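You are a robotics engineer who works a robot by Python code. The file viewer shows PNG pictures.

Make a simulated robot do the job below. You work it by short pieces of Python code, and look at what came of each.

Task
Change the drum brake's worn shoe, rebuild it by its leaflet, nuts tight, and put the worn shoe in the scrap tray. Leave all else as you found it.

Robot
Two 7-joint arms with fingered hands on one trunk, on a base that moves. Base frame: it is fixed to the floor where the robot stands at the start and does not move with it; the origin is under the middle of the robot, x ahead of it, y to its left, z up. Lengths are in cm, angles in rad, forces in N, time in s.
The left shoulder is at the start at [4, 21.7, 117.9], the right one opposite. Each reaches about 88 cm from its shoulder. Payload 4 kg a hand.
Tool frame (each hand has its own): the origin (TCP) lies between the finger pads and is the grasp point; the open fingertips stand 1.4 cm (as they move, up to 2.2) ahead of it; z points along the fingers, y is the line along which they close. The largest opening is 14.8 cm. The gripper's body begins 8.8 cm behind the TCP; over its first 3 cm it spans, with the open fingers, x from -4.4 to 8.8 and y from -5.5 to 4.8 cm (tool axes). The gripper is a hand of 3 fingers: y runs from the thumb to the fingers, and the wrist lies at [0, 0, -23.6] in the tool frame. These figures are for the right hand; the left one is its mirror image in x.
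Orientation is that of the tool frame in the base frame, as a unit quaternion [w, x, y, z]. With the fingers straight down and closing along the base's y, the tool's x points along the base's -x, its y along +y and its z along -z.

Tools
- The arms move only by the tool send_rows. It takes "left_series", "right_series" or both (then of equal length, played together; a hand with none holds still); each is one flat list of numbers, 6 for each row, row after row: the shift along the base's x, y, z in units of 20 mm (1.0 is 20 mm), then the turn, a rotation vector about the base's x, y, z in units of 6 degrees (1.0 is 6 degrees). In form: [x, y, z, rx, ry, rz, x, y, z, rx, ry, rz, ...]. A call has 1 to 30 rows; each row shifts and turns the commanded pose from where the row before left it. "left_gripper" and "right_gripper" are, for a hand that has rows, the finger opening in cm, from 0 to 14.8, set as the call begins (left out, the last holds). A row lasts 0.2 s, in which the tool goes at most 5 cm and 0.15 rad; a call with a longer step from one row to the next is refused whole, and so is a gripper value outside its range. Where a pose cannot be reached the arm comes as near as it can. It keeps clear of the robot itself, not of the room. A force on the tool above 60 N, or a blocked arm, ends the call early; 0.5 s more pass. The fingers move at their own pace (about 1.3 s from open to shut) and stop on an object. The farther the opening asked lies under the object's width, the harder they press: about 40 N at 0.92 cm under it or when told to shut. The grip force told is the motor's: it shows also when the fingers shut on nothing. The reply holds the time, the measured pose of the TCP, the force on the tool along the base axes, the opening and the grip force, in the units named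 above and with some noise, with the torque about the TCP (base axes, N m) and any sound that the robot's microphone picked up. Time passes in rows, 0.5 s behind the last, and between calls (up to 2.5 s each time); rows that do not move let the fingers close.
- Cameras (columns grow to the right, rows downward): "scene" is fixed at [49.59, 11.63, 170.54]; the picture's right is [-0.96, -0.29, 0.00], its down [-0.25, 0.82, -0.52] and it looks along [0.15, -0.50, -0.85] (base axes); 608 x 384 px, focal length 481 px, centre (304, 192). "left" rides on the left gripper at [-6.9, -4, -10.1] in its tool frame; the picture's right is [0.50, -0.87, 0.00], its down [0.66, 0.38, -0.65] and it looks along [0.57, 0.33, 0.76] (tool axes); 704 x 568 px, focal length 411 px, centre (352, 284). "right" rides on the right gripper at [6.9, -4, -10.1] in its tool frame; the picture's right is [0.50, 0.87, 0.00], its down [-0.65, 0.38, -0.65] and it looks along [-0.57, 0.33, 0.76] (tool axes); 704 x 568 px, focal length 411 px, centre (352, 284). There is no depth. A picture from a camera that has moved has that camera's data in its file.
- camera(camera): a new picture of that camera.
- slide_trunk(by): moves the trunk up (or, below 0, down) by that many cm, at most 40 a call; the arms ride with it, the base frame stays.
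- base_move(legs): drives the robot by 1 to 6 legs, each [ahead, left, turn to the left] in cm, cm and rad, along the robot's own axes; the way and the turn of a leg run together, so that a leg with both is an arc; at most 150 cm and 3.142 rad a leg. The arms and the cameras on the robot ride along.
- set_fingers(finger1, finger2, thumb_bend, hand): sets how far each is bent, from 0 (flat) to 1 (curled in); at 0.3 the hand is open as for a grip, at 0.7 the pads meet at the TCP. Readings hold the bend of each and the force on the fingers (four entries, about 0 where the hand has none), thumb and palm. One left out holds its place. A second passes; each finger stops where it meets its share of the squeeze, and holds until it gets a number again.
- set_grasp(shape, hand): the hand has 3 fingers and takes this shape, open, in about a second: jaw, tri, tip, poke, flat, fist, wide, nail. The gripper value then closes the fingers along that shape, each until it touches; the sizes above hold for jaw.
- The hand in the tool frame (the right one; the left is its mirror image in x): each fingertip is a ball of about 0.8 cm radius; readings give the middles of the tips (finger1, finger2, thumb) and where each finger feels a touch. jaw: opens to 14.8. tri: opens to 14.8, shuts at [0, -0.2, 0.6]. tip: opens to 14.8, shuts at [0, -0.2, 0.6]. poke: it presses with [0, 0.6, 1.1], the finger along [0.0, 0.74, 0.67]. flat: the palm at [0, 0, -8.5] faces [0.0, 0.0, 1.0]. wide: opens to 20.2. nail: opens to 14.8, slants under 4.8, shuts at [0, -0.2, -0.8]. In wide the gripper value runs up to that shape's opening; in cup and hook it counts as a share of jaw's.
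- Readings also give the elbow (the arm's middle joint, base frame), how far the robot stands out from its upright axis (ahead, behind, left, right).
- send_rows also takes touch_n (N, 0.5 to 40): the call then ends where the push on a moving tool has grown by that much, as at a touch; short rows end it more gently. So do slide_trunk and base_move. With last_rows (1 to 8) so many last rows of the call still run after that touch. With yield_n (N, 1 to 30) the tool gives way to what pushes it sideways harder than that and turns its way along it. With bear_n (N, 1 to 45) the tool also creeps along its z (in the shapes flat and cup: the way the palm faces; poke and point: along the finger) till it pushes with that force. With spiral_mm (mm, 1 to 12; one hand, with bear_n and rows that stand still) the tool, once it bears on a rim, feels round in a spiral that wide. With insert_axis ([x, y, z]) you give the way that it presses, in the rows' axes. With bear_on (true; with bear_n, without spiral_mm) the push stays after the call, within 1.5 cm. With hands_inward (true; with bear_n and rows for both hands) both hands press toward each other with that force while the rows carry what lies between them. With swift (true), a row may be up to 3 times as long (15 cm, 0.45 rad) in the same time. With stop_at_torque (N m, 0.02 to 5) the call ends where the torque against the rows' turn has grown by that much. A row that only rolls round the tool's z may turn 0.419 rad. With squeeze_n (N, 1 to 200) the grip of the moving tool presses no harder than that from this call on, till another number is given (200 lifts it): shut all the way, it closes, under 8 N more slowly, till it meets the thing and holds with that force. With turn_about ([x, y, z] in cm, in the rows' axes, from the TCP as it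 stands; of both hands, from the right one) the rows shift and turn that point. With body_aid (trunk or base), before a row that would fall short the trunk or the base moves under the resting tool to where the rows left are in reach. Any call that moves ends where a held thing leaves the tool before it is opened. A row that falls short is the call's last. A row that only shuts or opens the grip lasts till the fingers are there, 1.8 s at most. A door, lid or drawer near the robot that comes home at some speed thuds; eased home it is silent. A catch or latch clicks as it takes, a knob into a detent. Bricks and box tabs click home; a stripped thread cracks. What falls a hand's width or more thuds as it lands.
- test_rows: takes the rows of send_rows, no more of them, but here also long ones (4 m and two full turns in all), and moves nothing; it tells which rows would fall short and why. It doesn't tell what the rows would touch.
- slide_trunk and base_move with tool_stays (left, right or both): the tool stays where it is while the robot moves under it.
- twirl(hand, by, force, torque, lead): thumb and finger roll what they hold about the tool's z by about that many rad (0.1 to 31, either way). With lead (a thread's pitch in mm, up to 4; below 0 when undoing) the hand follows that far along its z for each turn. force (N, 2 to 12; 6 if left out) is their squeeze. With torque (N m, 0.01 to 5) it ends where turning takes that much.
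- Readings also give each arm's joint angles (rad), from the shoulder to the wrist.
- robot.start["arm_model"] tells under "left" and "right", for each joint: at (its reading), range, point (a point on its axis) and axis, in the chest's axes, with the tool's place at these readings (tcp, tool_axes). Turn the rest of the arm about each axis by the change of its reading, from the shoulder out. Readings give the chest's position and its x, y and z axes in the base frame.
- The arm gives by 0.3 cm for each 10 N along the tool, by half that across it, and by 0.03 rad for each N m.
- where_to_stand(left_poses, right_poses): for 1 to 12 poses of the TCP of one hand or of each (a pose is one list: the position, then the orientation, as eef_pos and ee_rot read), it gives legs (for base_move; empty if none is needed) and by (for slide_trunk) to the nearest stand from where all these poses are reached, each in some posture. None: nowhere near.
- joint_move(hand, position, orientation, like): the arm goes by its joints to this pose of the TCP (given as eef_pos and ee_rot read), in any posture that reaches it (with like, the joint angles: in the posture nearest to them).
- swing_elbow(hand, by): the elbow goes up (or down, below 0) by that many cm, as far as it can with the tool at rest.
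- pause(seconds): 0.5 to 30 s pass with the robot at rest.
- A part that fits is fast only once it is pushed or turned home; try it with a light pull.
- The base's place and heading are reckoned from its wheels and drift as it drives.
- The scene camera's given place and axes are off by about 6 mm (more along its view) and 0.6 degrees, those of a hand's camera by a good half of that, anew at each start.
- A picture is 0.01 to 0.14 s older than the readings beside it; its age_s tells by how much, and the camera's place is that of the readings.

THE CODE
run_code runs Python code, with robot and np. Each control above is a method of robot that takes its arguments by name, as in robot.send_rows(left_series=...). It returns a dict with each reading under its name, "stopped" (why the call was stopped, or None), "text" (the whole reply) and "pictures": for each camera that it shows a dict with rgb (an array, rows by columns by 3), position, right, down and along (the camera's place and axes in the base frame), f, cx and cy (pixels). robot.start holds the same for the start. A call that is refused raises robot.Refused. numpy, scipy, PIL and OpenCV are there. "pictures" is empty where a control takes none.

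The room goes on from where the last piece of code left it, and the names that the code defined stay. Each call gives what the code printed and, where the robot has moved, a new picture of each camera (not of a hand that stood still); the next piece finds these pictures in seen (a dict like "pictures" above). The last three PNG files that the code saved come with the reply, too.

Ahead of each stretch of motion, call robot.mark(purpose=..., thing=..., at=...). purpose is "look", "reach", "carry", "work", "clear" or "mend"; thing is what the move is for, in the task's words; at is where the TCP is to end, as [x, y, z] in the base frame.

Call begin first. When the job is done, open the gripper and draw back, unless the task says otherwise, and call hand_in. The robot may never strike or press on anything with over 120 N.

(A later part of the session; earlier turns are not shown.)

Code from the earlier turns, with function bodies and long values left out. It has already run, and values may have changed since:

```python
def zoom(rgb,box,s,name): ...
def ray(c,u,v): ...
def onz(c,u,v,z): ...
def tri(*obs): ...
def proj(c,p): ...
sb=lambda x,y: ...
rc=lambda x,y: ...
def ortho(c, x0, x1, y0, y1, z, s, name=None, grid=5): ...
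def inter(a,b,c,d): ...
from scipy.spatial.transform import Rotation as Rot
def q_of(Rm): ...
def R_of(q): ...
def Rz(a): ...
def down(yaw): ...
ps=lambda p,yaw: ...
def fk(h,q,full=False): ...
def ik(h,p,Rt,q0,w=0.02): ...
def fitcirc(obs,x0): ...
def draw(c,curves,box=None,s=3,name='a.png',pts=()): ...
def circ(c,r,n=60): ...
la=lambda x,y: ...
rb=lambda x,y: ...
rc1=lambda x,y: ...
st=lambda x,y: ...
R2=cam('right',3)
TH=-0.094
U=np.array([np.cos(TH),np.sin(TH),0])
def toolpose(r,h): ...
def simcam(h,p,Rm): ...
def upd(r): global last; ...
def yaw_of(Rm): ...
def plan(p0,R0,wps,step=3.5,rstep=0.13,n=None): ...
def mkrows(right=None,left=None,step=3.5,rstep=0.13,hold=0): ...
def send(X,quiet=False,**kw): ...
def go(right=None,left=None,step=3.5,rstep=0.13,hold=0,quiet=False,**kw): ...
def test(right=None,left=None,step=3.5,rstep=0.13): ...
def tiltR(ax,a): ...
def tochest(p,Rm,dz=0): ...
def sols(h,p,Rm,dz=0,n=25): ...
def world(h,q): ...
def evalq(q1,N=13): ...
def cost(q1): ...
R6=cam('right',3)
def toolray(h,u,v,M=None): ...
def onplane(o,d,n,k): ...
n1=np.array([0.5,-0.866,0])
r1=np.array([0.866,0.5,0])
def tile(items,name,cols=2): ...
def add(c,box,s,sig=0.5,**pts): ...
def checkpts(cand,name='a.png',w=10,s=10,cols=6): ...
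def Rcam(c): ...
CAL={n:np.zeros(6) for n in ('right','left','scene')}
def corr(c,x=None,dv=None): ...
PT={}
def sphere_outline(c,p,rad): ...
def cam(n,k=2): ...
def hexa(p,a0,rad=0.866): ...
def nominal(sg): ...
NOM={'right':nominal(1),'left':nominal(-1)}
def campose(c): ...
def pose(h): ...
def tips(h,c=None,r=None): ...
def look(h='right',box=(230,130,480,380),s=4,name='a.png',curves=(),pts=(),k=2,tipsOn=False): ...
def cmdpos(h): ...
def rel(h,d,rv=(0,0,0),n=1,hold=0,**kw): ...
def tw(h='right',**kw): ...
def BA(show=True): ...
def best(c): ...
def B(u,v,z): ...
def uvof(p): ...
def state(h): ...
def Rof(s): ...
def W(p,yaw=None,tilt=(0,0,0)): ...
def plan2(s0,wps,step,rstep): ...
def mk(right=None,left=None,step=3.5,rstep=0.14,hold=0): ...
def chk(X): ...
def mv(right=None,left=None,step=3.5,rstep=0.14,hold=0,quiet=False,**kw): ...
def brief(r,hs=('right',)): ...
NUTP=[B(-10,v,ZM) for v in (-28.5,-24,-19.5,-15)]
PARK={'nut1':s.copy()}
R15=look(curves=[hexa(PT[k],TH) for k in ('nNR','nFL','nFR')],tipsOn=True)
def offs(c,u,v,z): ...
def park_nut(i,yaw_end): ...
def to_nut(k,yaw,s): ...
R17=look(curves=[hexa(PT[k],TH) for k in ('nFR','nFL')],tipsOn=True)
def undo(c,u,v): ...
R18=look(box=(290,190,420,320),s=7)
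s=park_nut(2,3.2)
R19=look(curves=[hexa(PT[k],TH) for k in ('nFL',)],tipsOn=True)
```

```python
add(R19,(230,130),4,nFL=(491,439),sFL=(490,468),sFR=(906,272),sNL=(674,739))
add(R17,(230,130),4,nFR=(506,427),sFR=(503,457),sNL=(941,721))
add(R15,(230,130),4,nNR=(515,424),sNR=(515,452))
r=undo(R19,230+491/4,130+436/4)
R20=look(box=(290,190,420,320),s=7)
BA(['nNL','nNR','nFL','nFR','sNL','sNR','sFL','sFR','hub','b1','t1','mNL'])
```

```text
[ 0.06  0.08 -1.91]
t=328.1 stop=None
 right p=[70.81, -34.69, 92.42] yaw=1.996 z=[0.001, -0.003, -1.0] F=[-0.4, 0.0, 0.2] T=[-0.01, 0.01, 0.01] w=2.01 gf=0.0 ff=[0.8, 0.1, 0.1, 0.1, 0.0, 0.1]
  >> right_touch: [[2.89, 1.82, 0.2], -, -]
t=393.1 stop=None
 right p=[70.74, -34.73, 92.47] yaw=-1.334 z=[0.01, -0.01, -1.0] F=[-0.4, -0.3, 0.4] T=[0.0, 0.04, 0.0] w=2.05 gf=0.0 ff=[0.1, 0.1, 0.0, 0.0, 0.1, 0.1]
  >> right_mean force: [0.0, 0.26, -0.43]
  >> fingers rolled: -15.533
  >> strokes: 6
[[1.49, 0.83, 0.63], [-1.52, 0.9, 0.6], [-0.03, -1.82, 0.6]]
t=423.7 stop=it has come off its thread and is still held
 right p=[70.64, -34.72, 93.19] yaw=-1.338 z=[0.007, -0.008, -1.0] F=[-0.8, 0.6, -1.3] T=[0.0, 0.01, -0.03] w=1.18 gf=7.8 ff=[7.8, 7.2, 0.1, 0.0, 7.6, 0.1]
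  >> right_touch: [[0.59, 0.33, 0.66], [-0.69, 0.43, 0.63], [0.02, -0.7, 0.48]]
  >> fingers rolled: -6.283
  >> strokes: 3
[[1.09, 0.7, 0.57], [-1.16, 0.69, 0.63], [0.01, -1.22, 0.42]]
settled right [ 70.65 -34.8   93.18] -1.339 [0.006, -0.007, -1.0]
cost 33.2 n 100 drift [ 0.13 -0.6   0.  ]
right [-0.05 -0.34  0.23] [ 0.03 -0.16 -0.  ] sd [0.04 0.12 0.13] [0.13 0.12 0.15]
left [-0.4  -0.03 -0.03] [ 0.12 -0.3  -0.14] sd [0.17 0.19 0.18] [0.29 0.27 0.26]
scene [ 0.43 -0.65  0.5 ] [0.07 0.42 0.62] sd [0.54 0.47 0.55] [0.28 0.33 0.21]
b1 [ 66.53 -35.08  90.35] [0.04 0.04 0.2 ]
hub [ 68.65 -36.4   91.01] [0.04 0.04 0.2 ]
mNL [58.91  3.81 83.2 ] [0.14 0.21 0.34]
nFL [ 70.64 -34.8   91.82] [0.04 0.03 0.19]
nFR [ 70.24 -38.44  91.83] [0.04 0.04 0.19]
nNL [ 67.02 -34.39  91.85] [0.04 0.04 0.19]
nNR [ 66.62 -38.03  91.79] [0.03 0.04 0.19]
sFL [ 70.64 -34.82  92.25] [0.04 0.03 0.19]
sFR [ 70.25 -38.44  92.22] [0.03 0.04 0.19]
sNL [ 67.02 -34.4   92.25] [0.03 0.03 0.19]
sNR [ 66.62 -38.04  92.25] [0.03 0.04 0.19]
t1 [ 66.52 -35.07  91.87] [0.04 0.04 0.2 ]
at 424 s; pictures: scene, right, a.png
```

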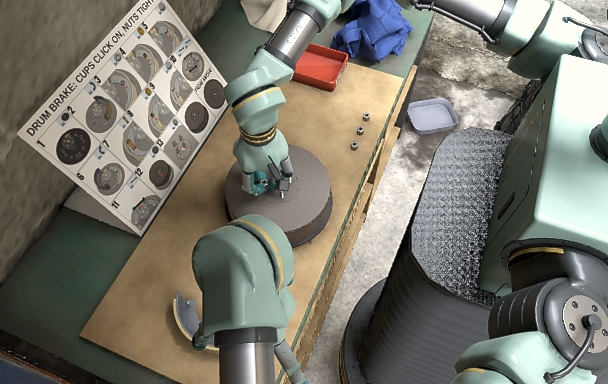

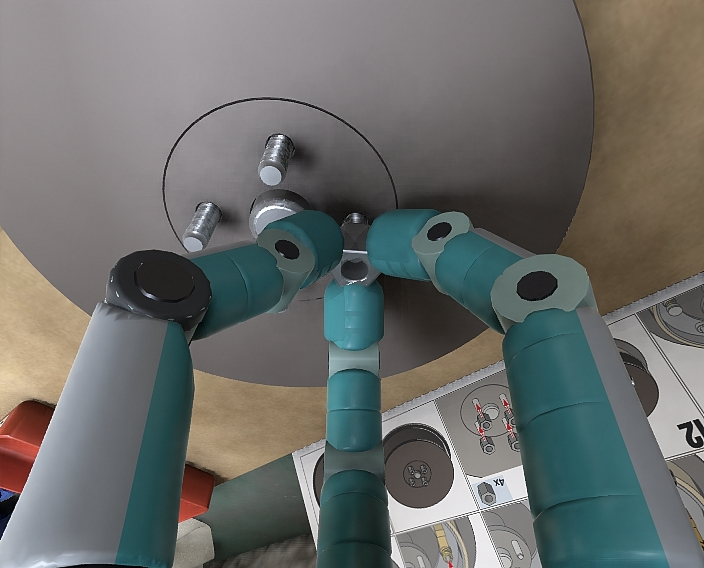

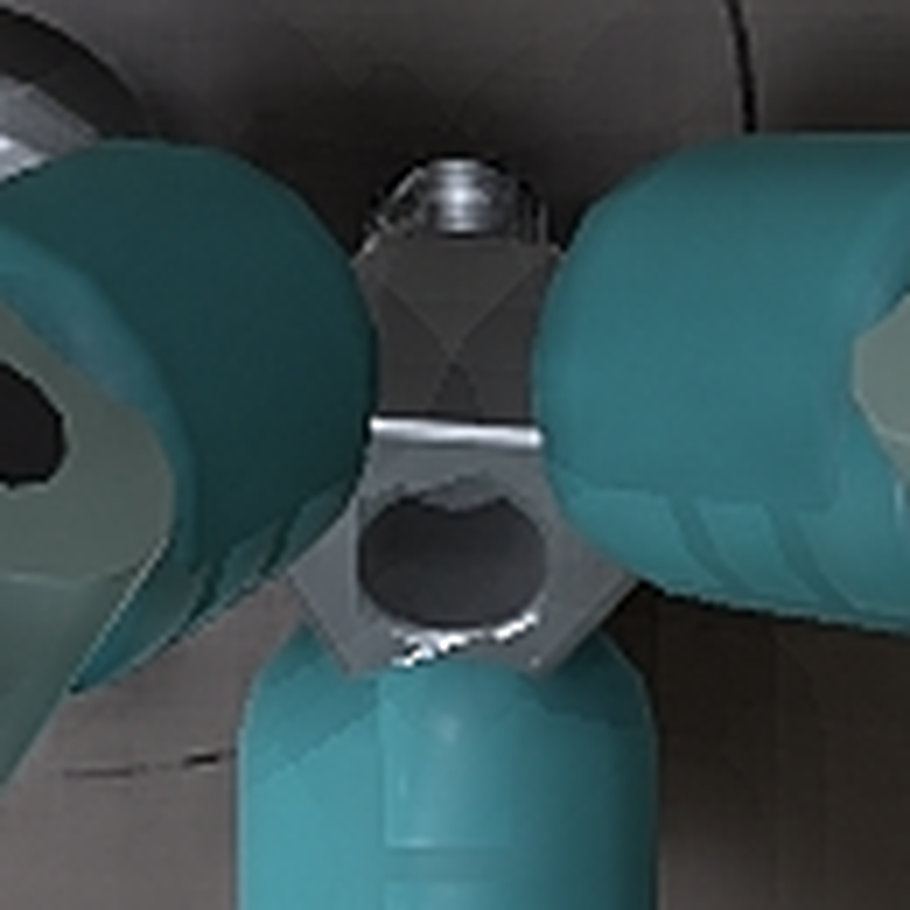

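```python
s=park_nut(3,3.05)
C0=np.array([*np.mean([PT[k][:2] for k in ('sNL','sNR','sFL','sFR')],0),0]);print(C0)
for nm,c,caps in [('14.8',None,[(44,150),(25,262),(666,150),(700,266)]),('mid',None,[(203,214),(57,262),(490,210),(594,272)])]:
    M={'right':(NOM['right'][0]+NOM['right'][1]@CAL['right'][:3],NOM['right'][1]@Rot.from_rotvec(CAL['right'][3:]).as_matrix())}
    print(nm,[onplane(*toolray('right',u,v,M),np.array([1.,0,0]),0.95)[1:] for u,v in caps[:2]],[(round(p@r1,2),round(p[2],2)) for p in [onplane(*toolray('right',u,v,M),n1,0.95) for u,v in caps[2:]]])
c=best(R6)
draw(c,[circ(B(0,0,90.35),10.5),circ(B(0,0,90.35),10.3)],None,1.8,'a.png')
c=best(R2)
def rect(u0,u1,v0,v1,z): return np.array([B(u0,v0,z),B(u1,v0,z),B(u1,v1,z),B(u0,v1,z),B(u0,v0,z)])
draw(c,[circ(B(0,0,90.35),10.5),circ(B(0,0,84.3),11.3),rect(0.5,20.5,-33.5,-44.5,86.4),rect(-13.5,22.3,39,-45,83.25),circ(B(11,-21.3,83.25),10.5)],(100,0,704,480),2.2,'b.png');
```

```text
t=430.3 stop=stopped in row 5 (right hand): the force on the tool changed by as much as was asked; the commanded pose now lies on the row's line, as far along as the tool got
 right p=[57.23, -50.38, 85.04] yaw=3.054 z=[-0.004, 0.002, -1.0] F=[-1.3, 0.4, 2.0] T=[-0.01, 0.01, 0.0] w=1.08 gf=10.5 ff=[9.5, 9.8, 0.0, 0.0, 9.9, 0.0]
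  >> right_touch: [[0.67, 0.36, 0.55], [-0.72, 0.32, 0.53], [0.02, -0.69, 0.58]]
[ 57.35 -50.41  84.95   3.05   0.     0.     0.  ]
[ 68.64 -36.42   0.  ]
14.8 [array([-7.78, -1.72]), array([-6.57, -4.61])] [(np.float64(7.75), np.float64(-1.71)), (np.float64(6.64), np.float64(-4.76))]
mid [array([-4.58, -1.53]), array([-6.22, -4.38])] [(np.float64(4.28), np.float64(-1.1)), (np.float64(5.37), np.float64(-4.12))]
at 431 s; pictures: scene, right, a.png, b.png
```

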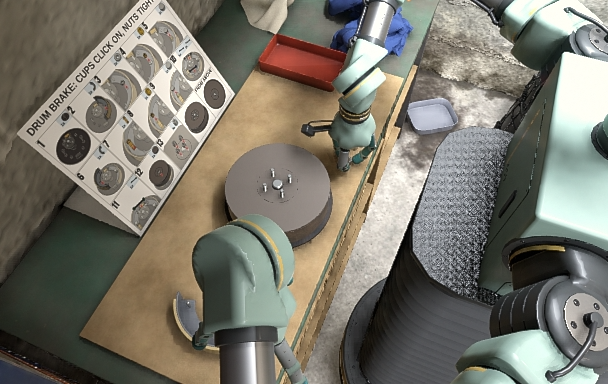

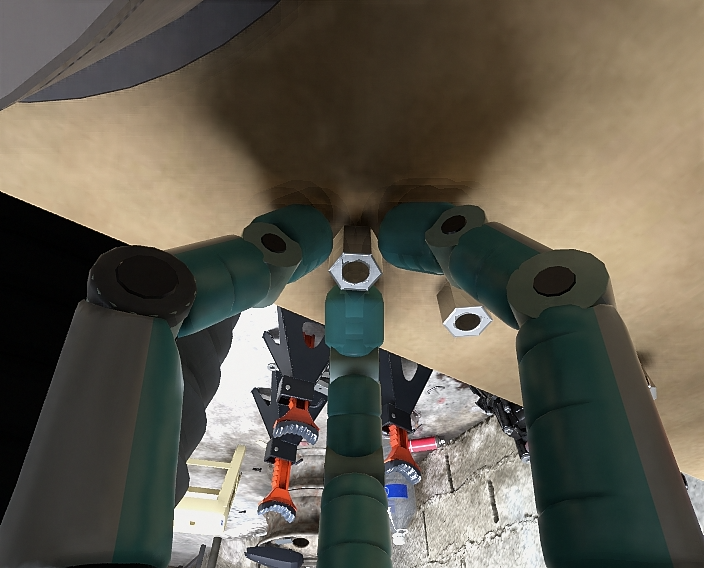

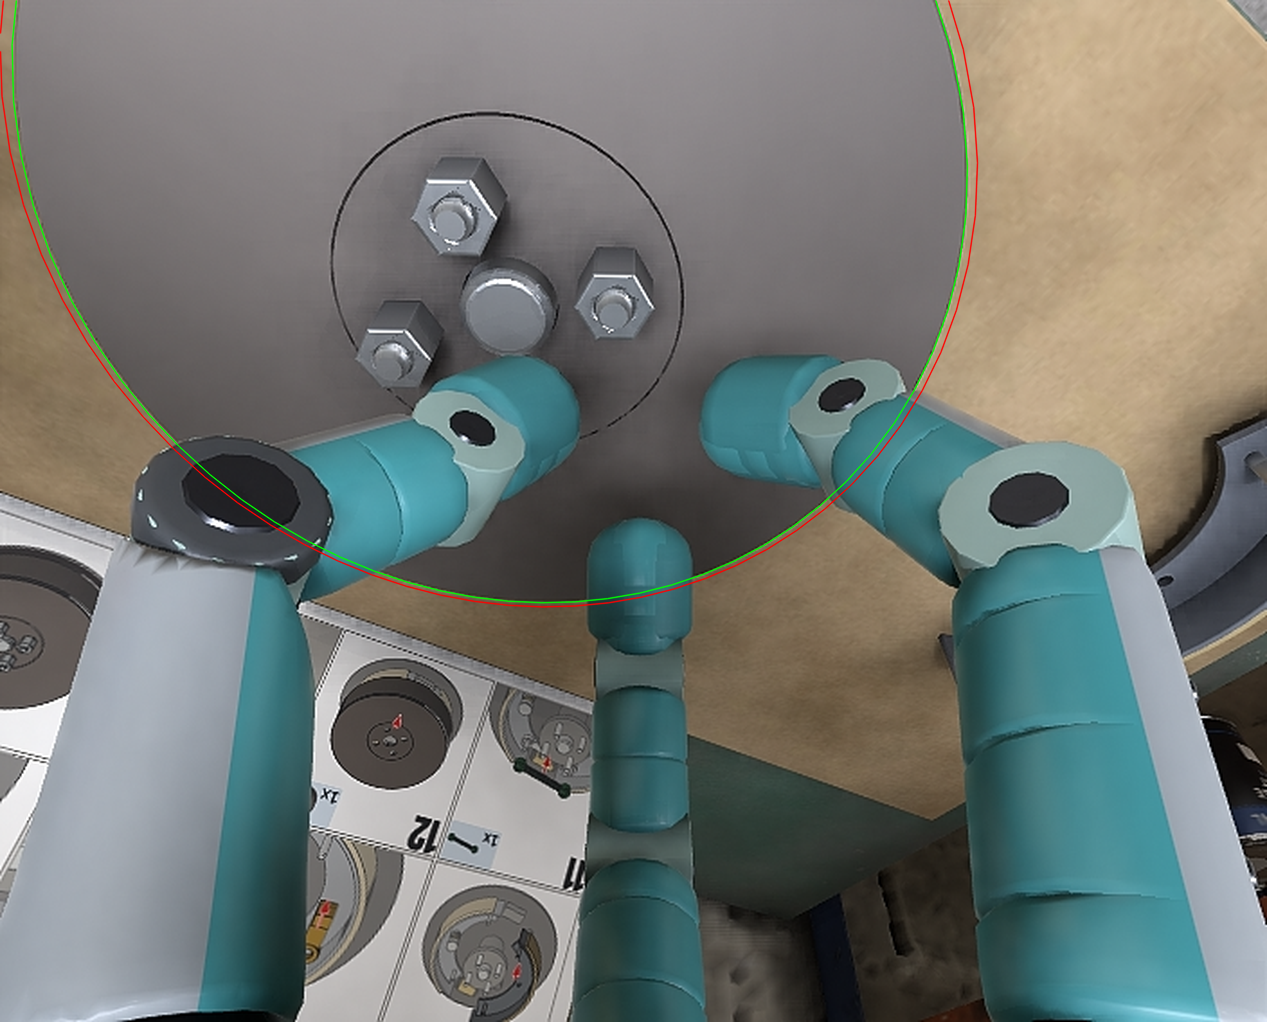

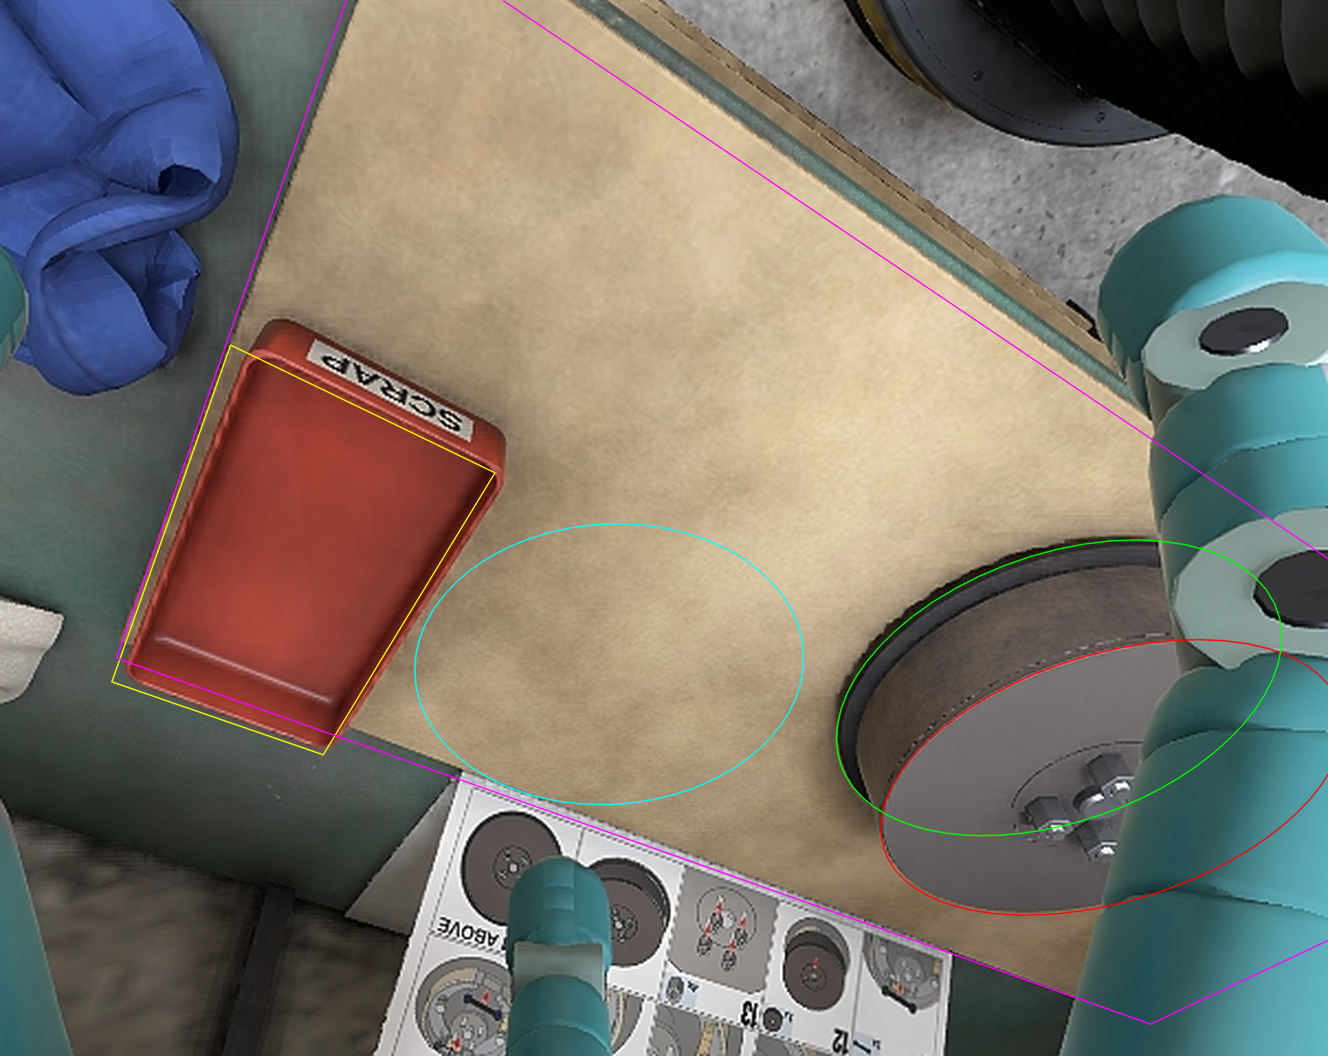

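```python
s=state('right');TL=np.radians(28)
robot.mark(purpose='clear',thing='drum nut',at=list(s[:3]+[0,0,3]))
r=rel('right',[0,0,3],n=2,quiet=True)
robot.mark(purpose='reach',thing='brake drum',at=list(B(0,-9.4,90.2)))
YR=np.pi+TH;YL=TH
wr=[W(B(-6,-13,94.5),YR,U*TL*.6),W(B(0,-9.9,93.5),YR,U*TL),W(B(0,-9.4,90.2),YR,U*TL)]
wl=[W(B(-2.5,16,98),YL,-U*TL*.7),W(B(0,9.9,93.5),YL,-U*TL),W(B(0,9.4,90.2),YL,-U*TL)]
X=mk(wr,wl,step=3);print(chk(X),len(X['right']))
# whole later path
def two(u,v,z,lat): return W(B(u,v-lat,z),YR,U*TL),W(B(u,v+lat,z),YL,-U*TL)
ws=[two(0,0,100,8.4),two(10.8,-21.2,100,8.4),two(10.8,-21.2,89,8.4)]
X2=mk(wr+[w[0] for w in ws],wl+[w[1] for w in ws],step=4.5);print(chk(X2))
```

```text
every row is in reach
left fingertips at the last pose, as now bent (base frame): [[76.9, -24.4, 87.8], [62.7, -23.1, 87.7], [68.8, -34.6, 93.5]]
right fingertips at the last pose, as now bent (base frame): [[69.2, -46.4, 89.2], [66.1, -46.1, 89.2], [67.9, -44.0, 90.4]] 13
every row is in reach
left fingertips at the last pose, as now bent (base frame): [[85.5, -47.5, 86.6], [71.4, -46.2, 86.5], [77.5, -57.7, 92.3]]
right fingertips at the last pose, as now bent (base frame): [[78.0, -67.5, 88.0], [74.9, -67.2, 88.0], [76.8, -65.1, 89.2]]
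at 432 s; pictures: scene, right
```

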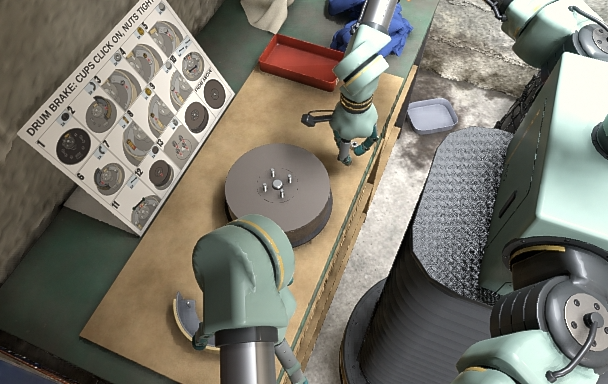

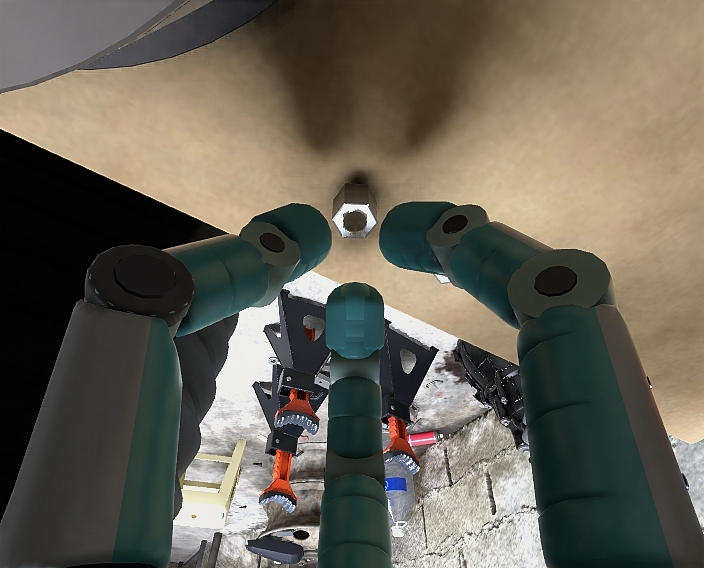

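```python
wr=[W(B(-6,-13,94.5),YR,U*TL*.6),W(B(-0.5,-10,93.8),YR,U*TL),W(B(0,-9.5,92.3),YR,U*TL)]
wl=[W(B(-2.5,16,98),YL,-U*TL*.7),W(B(0,10.2,94),YL,-U*TL),W(B(0,9.5,92.3),YL,-U*TL)]
r=mv(wr,wl,step=3,right_gripper=8,left_gripper=8,squeeze_n=200)
print(r['right_fingertips'],r['left_fingertips'])
for h in ('right','left'): print([uvof(t) for t in tips(h)])
R21=cam('right');L21=cam('left')
for c,nm in ((R21,'a.png'),(L21,'b.png')):
    draw(corr(c),[circ(B(0,0,90.35),10.3)]+[circ(PT[k],0.3) for k in ('sNL','sNR','sFL','sFR')]+[sphere_outline(corr(c),t,0.8) for t in tips(c['name'],c)],None,1.6,nm)
```

```text
t=436.2 stop=None
 right p=[67.71, -45.86, 92.36] yaw=3.044 z=[0.044, 0.465, -0.884] F=[0.3, 0.4, 0.5] T=[-0.04, 0.02, -0.02] w=7.95 gf=0.1 ff=[0.0, 0.0, 0.0, 0.0, 0.0, 0.0]
 left p=[69.44, -27.05, 92.37] yaw=-0.096 z=[-0.042, -0.468, -0.883] F=[0.2, 0.1, -0.9] T=[-0.04, -0.03, 0.02] w=8.0 gf=0.1 ff=[0.0, 0.0, 0.0, 0.0, 0.0, 0.0]
[[4.1, 2.46, 0.61], [-4.07, 2.38, 0.6], [0.05, -4.79, 0.56]] [[-4.15, 2.42, 0.63], [4.18, 2.4, 0.67], [-0.04, -4.77, 0.68]]
[array([  4.08, -11.34,  90.66]), array([ -4.09, -11.26,  90.71]), array([ 0.03, -4.95, 94.1 ])]
[array([ 4.07, 11.18, 90.77]), array([-4.26, 11.15, 90.74]), array([-0.04,  4.82, 94.1 ])]
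at 436 s; pictures: scene, right, left, a.png, b.png
```

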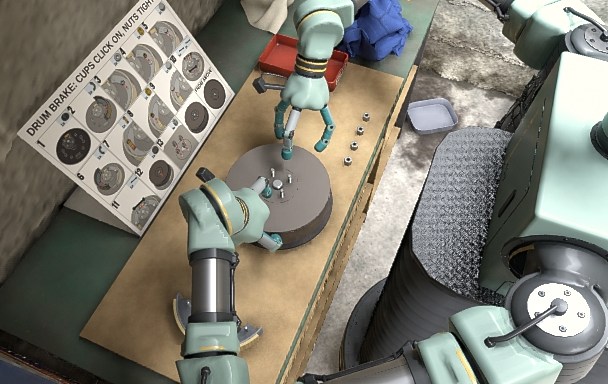

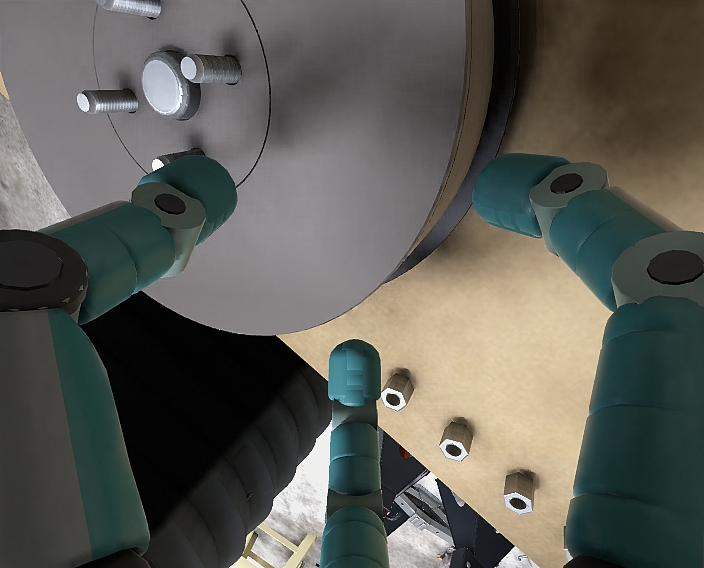

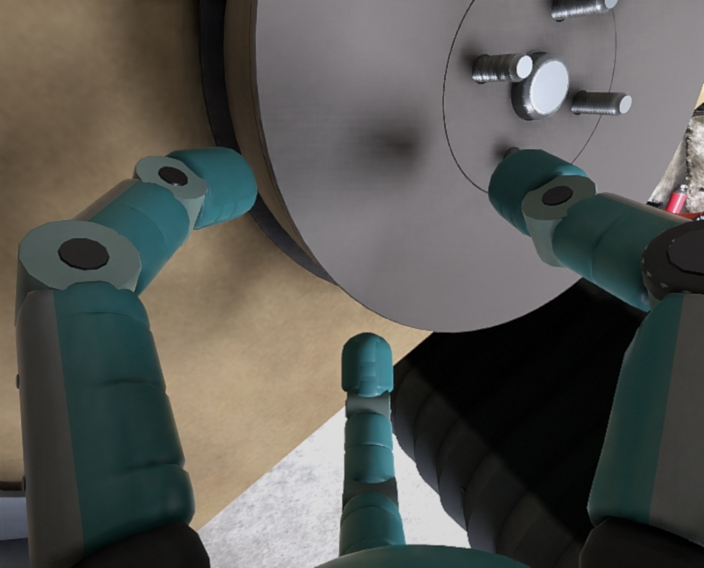

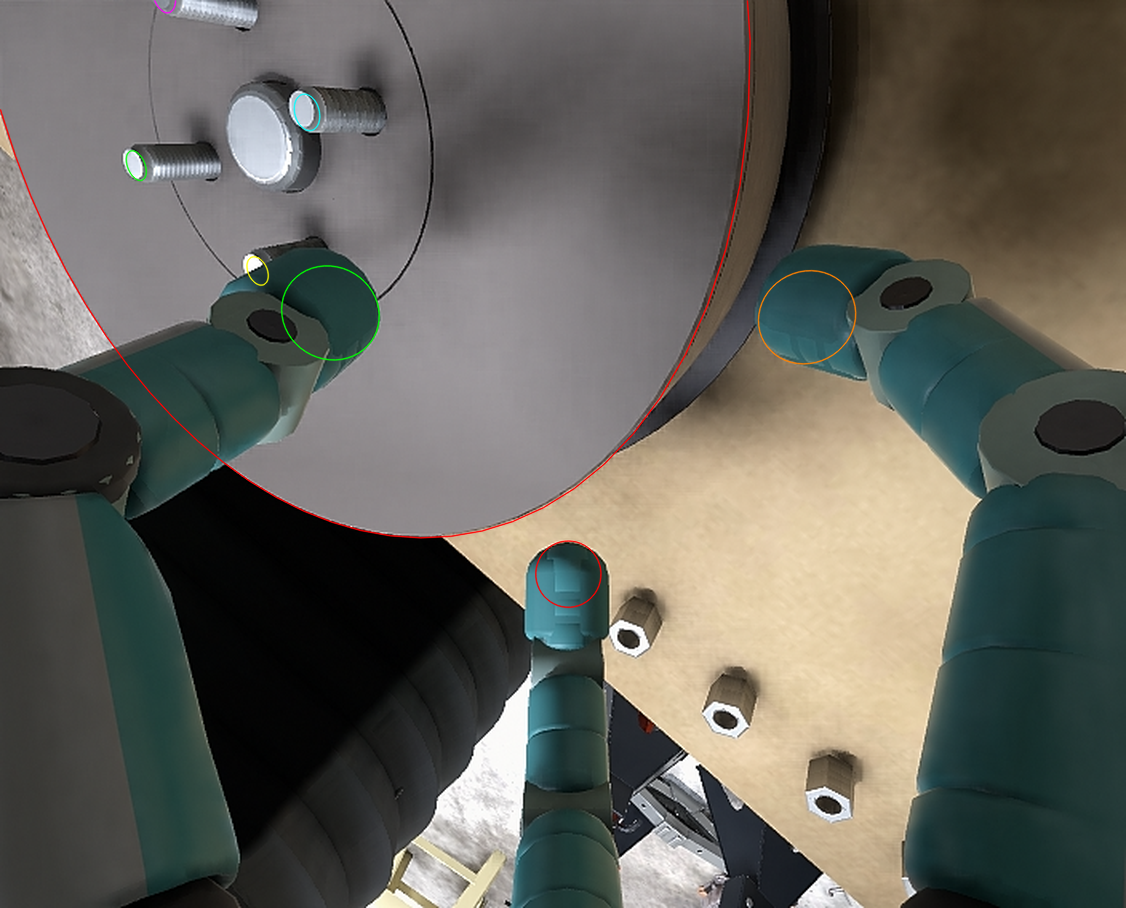

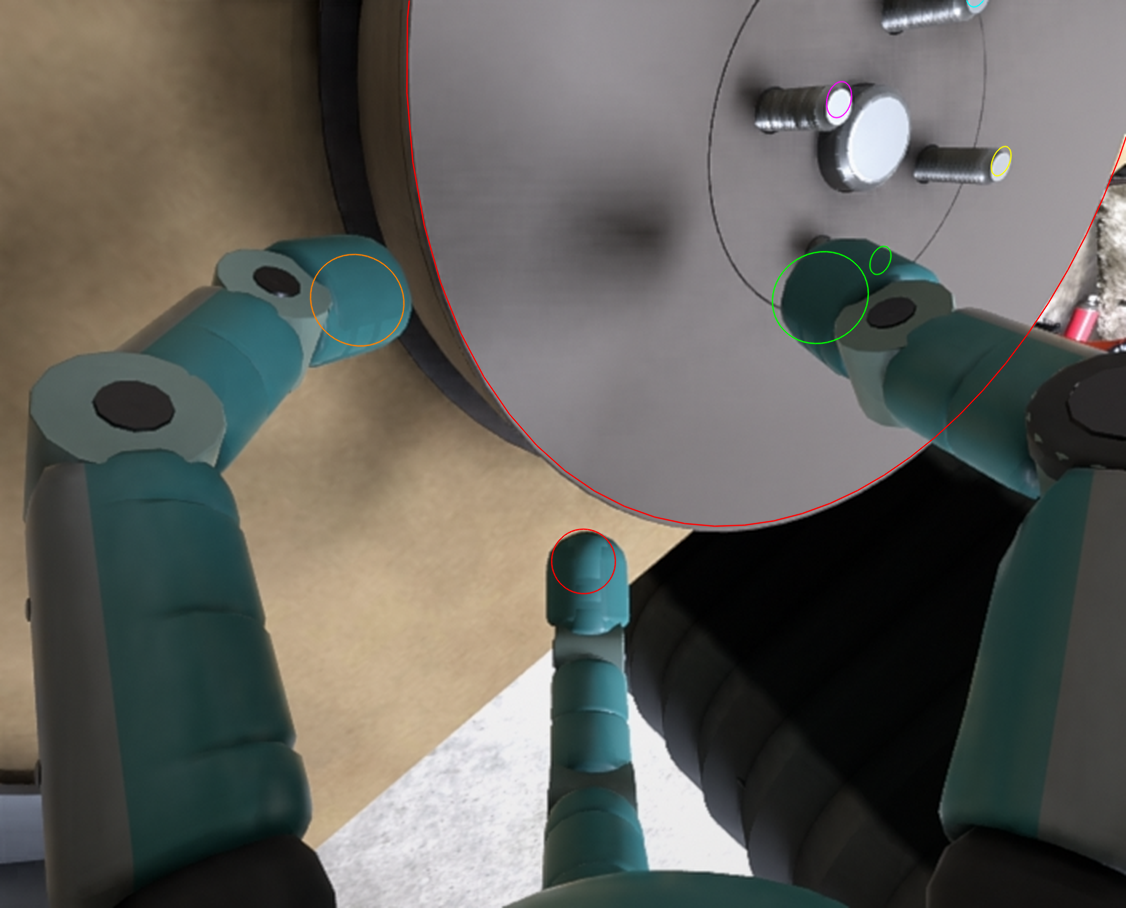

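```python
add(R21,(0,0),1.6,0.7,sNL=(134,162),sFR=(303,109),sNR=(255,266))
add(L21,(0,0),1.6,0.7,sFL=(838,103),sNR=(1001,165))
a,b=two(0,0,91.0,9.2);a2,b2=two(0,0,90.1,8.75)
r=mv([a,a2],[b,b2],step=1.0)
robot.mark(purpose='work',thing='brake drum',at=list(B(0,-8.2,90.1)))
s=state('right');mid=B(0,0,88.45)-s[:3]
r=send({'right':np.zeros((8,6)),'left':np.zeros((8,6))},hands_inward=True,bear_n=28,turn_about=list(mid))
print(r['right_fingertips'],r['left_fingertips'])
for h in ('right','left'): print(uvof(pose(h)[0]),[uvof(t) for t in tips(h)])
```

```text
t=437.5 stop=None
 right p=[67.95, -45.31, 90.13] yaw=3.042 z=[0.044, 0.465, -0.884] F=[-0.2, -0.4, -0.2] T=[-0.01, -0.03, 0.01] w=7.95 gf=0.2 ff=[0.1, 0.0, 0.0, 0.0, 0.1, 0.1]
 left p=[69.46, -27.67, 90.06] yaw=-0.095 z=[-0.044, -0.468, -0.883] F=[-0.1, -0.2, -0.5] T=[-0.02, 0.02, 0.03] w=8.0 gf=0.1 ff=[0.1, 0.1, 0.1, 0.0, 0.1, 0.1]
t=439.8 stop=None
 right p=[68.18, -43.84, 90.24] yaw=3.040 z=[0.04, 0.443, -0.896] F=[-2.2, -27.8, 2.9] T=[-0.59, 0.13, 0.24] w=8.42 gf=0.1 ff=[11.3, 16.7, 0.1, 0.1, 0.0, 0.0]
 left p=[69.58, -29.03, 90.09] yaw=-0.082 z=[-0.038, -0.443, -0.896] F=[0.2, 29.0, 3.3] T=[0.58, -0.11, -0.01] w=8.46 gf=0.0 ff=[14.5, 15.0, 0.0, 0.1, 0.1, 0.1]
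  >> left_mean force: [0.33, 16.49, 3.3]
  >> left_touch: [[-4.22, 2.62, 0.66], [4.12, 2.66, 0.67], -]
  >> right_mean force: [-0.96, -15.62, 2.63]
  >> right_touch: [[4.01, 2.54, 0.8], [-4.32, 2.76, 0.83], -]
[[4.33, 2.88, 0.64], [-4.4, 3.13, 0.54], [0.05, -4.79, 0.56]] [[-4.29, 3.09, 0.54], [4.28, 3.1, 0.43], [-0.04, -4.77, 0.68]]
[ 0.31 -7.4  90.3 ] [array([ 4.62, -9.72, 88.42]), array([-4.11, -9.94, 88.44]), array([ 0.39, -2.86, 91.93])]
[ 0.04  7.29 90.17] [array([ 4.3 ,  9.86, 88.3 ]), array([-4.27,  9.83, 88.41]), array([ 0.13,  2.71, 91.68])]
at 440 s; pictures: scene, right, left
```

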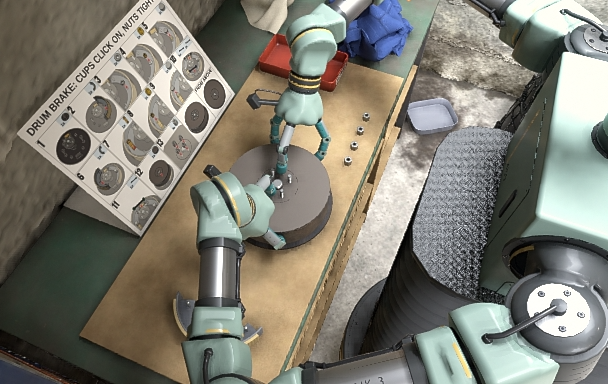

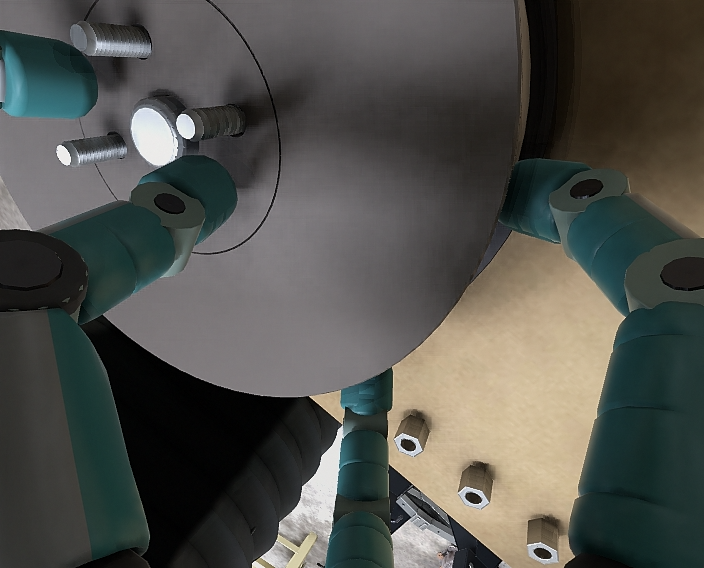

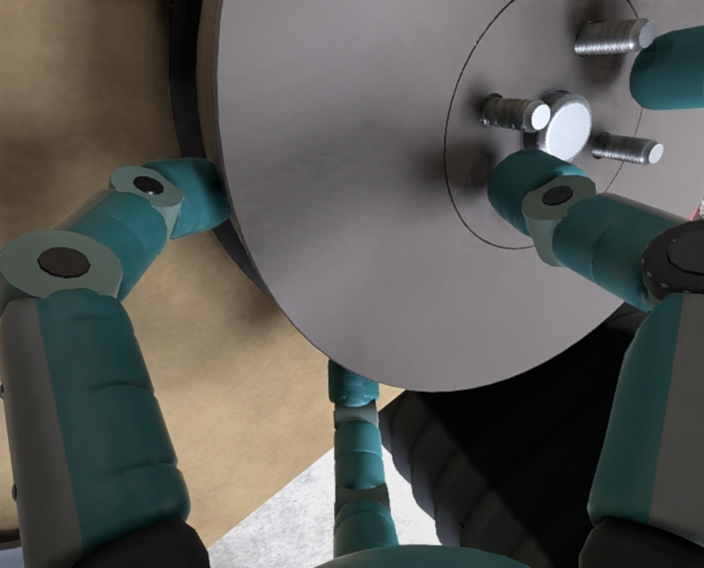

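```python
def midvec():
    pr=pose('right')[0];pl=pose('left')[0];return (pl-pr)/2+[0,0,-1.75]
def both(D,hold=0,bear=28,rv=None,**kw):
    D=np.atleast_2d(np.array(D,float));X=np.c_[D/2,np.zeros((len(D),3)) if rv is None else np.array(rv)/np.radians(6)]
    X=np.r_[X,np.zeros((hold,6))]
    return send({'right':X,'left':X},hands_inward=True,bear_n=bear,turn_about=[float(a) for a in midvec()],**kw)
robot.mark(purpose='carry',thing='brake drum',at=list(B(10.8,-28.6,89)))
R22=cam('right');L22=cam('left')
r=both([[0,0,.2],[0,0,.35],[0,0,.4],[0,0,.4]],hold=2)
for h in ('right','left'): print(uvof(pose(h)[0]),[uvof(t) for t in tips(h)])
```

```text
t=441.6 stop=None
 right p=[68.13, -44.24, 90.69] yaw=3.039 z=[0.038, 0.445, -0.895] F=[-3.9, -31.2, -12.3] T=[-0.33, -0.06, 0.3] w=8.35 gf=0.0 ff=[13.8, 20.7, 0.1, 0.0, 0.0, 0.0]
 left p=[69.46, -28.68, 90.68] yaw=-0.077 z=[-0.049, -0.442, -0.896] F=[2.9, 33.4, -13.7] T=[0.39, -0.01, -0.13] w=8.32 gf=0.0 ff=[16.3, 19.1, 0.0, 0.0, 0.1, 0.0]
  >> left_mean force: [2.61, 33.21, -13.52]
  >> left_touch: [[-4.38, 2.17, 0.81], [4.13, 2.2, 0.81], -]
  >> right_mean force: [-3.51, -30.58, -13.08]
  >> right_touch: [[4.25, 2.06, 0.79], [-4.37, 2.21, 0.87], -]
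[ 0.17 -7.85 90.69] [array([ 4.67, -9.78, 89.02]), array([-4.39, -9.88, 89.06]), array([ 0.26, -3.32, 92.33])]
[ 0.03  7.83 90.56] [array([ 4.35,  9.83, 88.89]), array([-4.45,  9.86, 88.86]), array([ 0.14,  3.25, 92.06])]
at 442 s; pictures: scene, right, left
```

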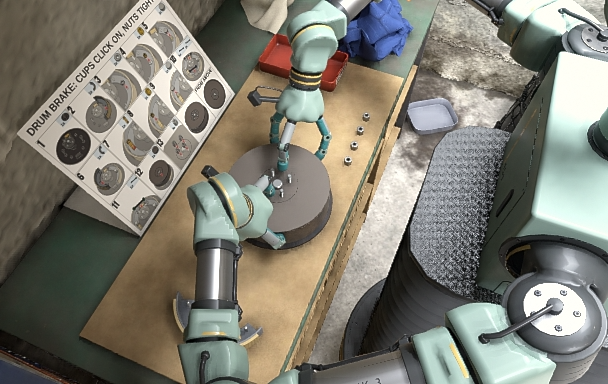

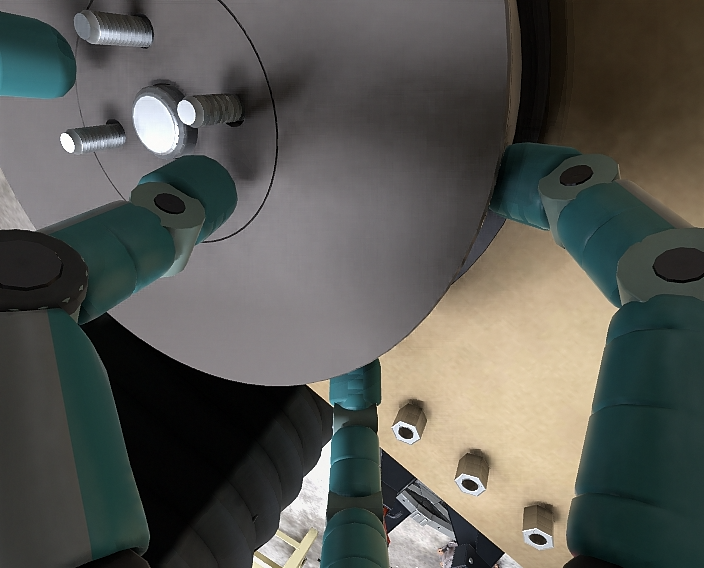

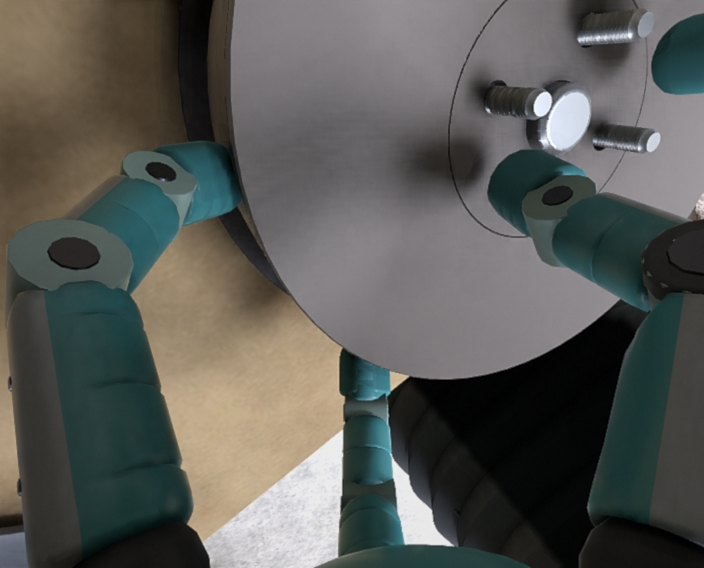

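```python
R23=cam('right');L23=cam('left')
tile([(R22,(40,0,290,190),2.8),(R23,(40,0,290,190),2.8),(L22,(430,0,680,190),2.8),(L23,(430,0,680,190),2.8)],'a.png')
draw(corr(R23),[circ(B(0,0,90.35),10.3),circ(B(0,0,90.85),10.3),circ(B(0,0,90.35),4.1)]+[circ(PT[k],0.3) for k in ('sNL','sNR','sFL','sFR')],(0,0,600,420),2.2,'b.png');
```

```text
at 442 s; pictures: a.png, b.png
```

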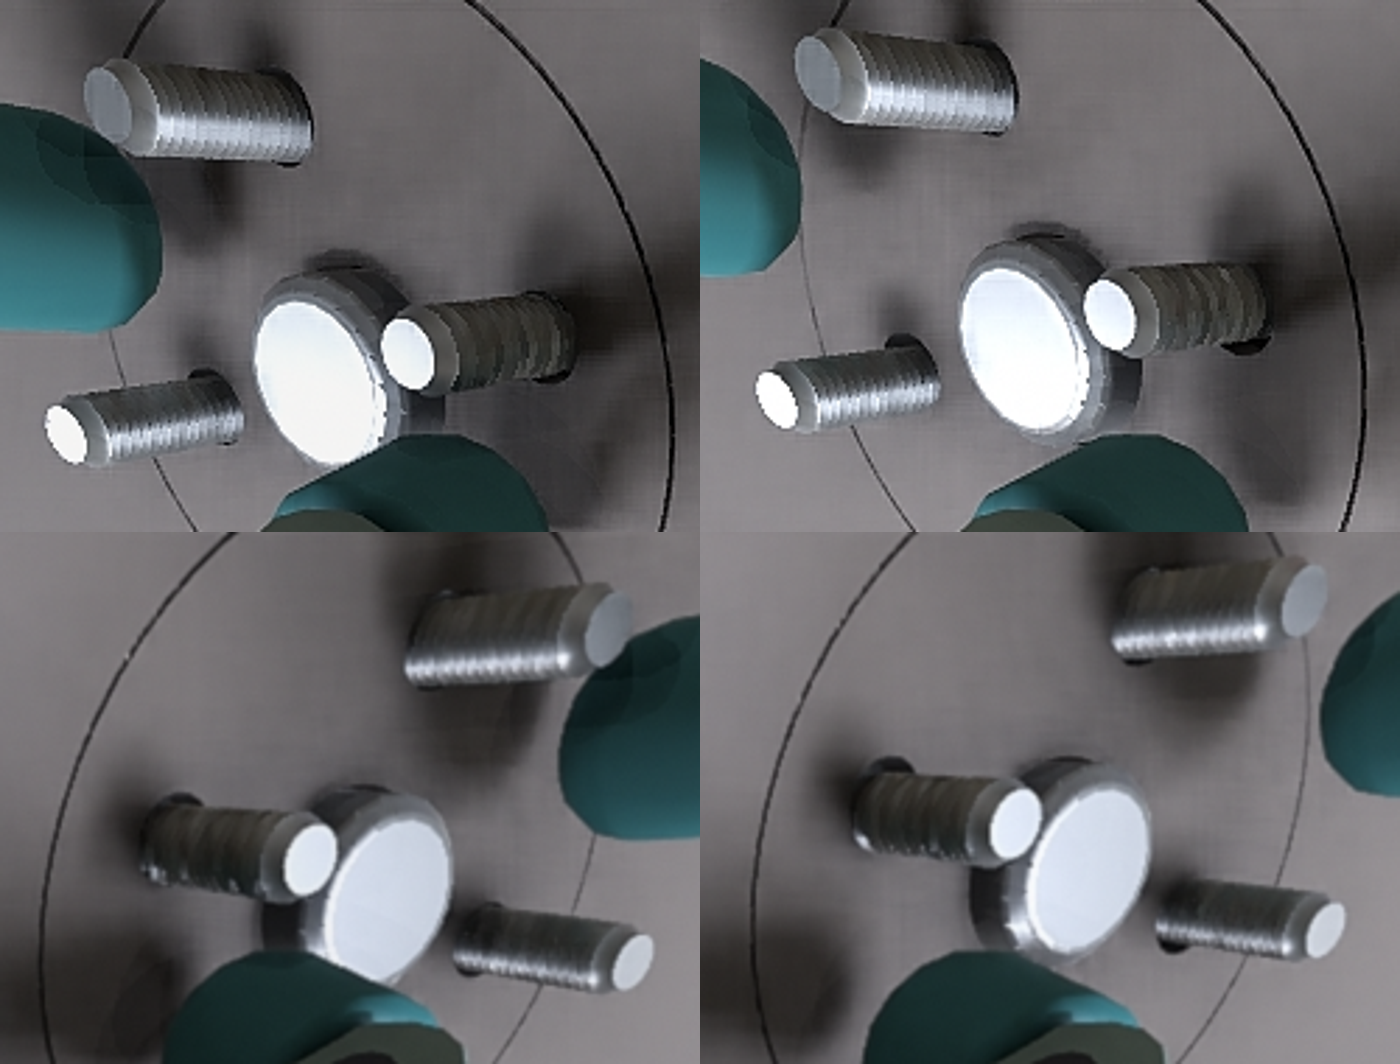

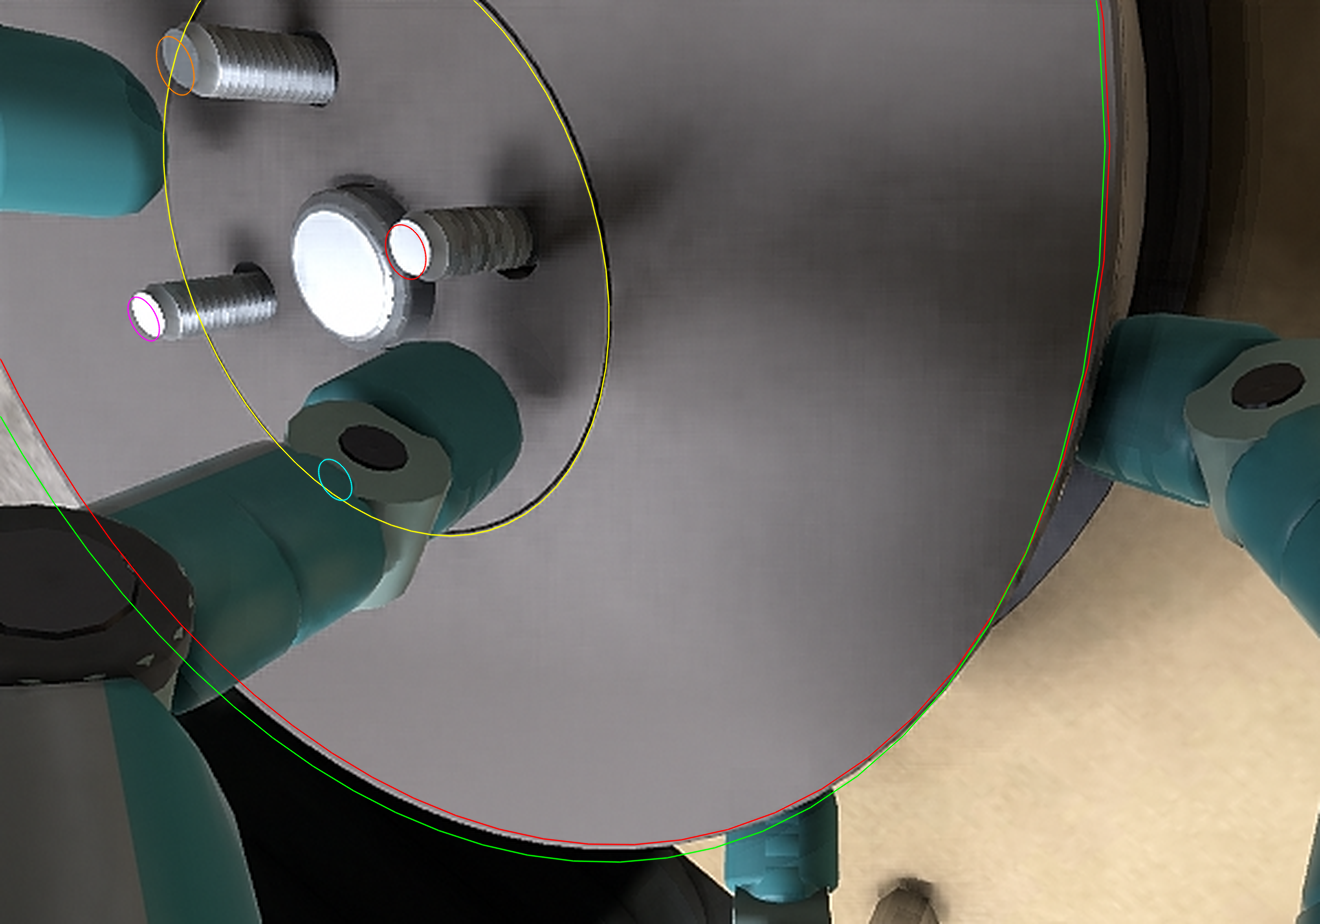

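```python
r=both([[0,0,0],[0,0,0.1],[0,0,.4],[0,0,.5],[0,0,.5]],hold=2,bear=40)
def drumfit(c,rad=10.3,guess=None):
    pass
for h in ('right','left'): print(uvof(pose(h)[0]),[uvof(t) for t in tips(h)])
R24=cam('right');L24=cam('left')
draw(corr(R24),[circ(B(0,0,91.35),10.3),circ(B(0,0,91.85),10.3),circ(B(0,0,91.85),4.1)]+[circ(PT[k],0.3) for k in ('sNL','sNR','sFL','sFR')],(0,0,600,420),2.2,'b.png');
```

```text
t=443.7 stop=None
 right p=[68.08, -44.12, 92.01] yaw=3.044 z=[0.028, 0.438, -0.899] F=[-5.4, -37.8, -15.2] T=[-0.49, -0.01, 0.54] w=8.32 gf=0.1 ff=[17.3, 28.3, 0.1, 0.0, 0.0, 0.0]
 left p=[69.5, -28.6, 91.96] yaw=-0.074 z=[-0.048, -0.437, -0.898] F=[2.9, 42.3, -15.1] T=[0.47, -0.01, -0.2] w=8.27 gf=0.1 ff=[20.4, 25.5, 0.0, 0.0, 0.1, 0.1]
  >> left_mean force: [3.17, 41.74, -14.87]
  >> left_touch: [[-4.18, 2.16, 0.75], [4.2, 2.18, 0.78], -]
  >> right_mean force: [-4.88, -38.58, -14.91]
  >> right_touch: [[4.14, 2.05, 0.81], [-4.46, 2.3, 1.01], -]
[ 0.08 -7.79 92.12] [array([ 4.56, -9.89, 90.41]), array([-4.48, -9.88, 90.52]), array([ 0.14, -3.24, 93.71])]
[ 0.11  7.79 92.01] [array([ 4.41,  9.79, 90.3 ]), array([-4.38,  9.83, 90.34]), array([ 0.22,  3.21, 93.5 ])]
at 444 s; pictures: scene, right, left, b.png
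```

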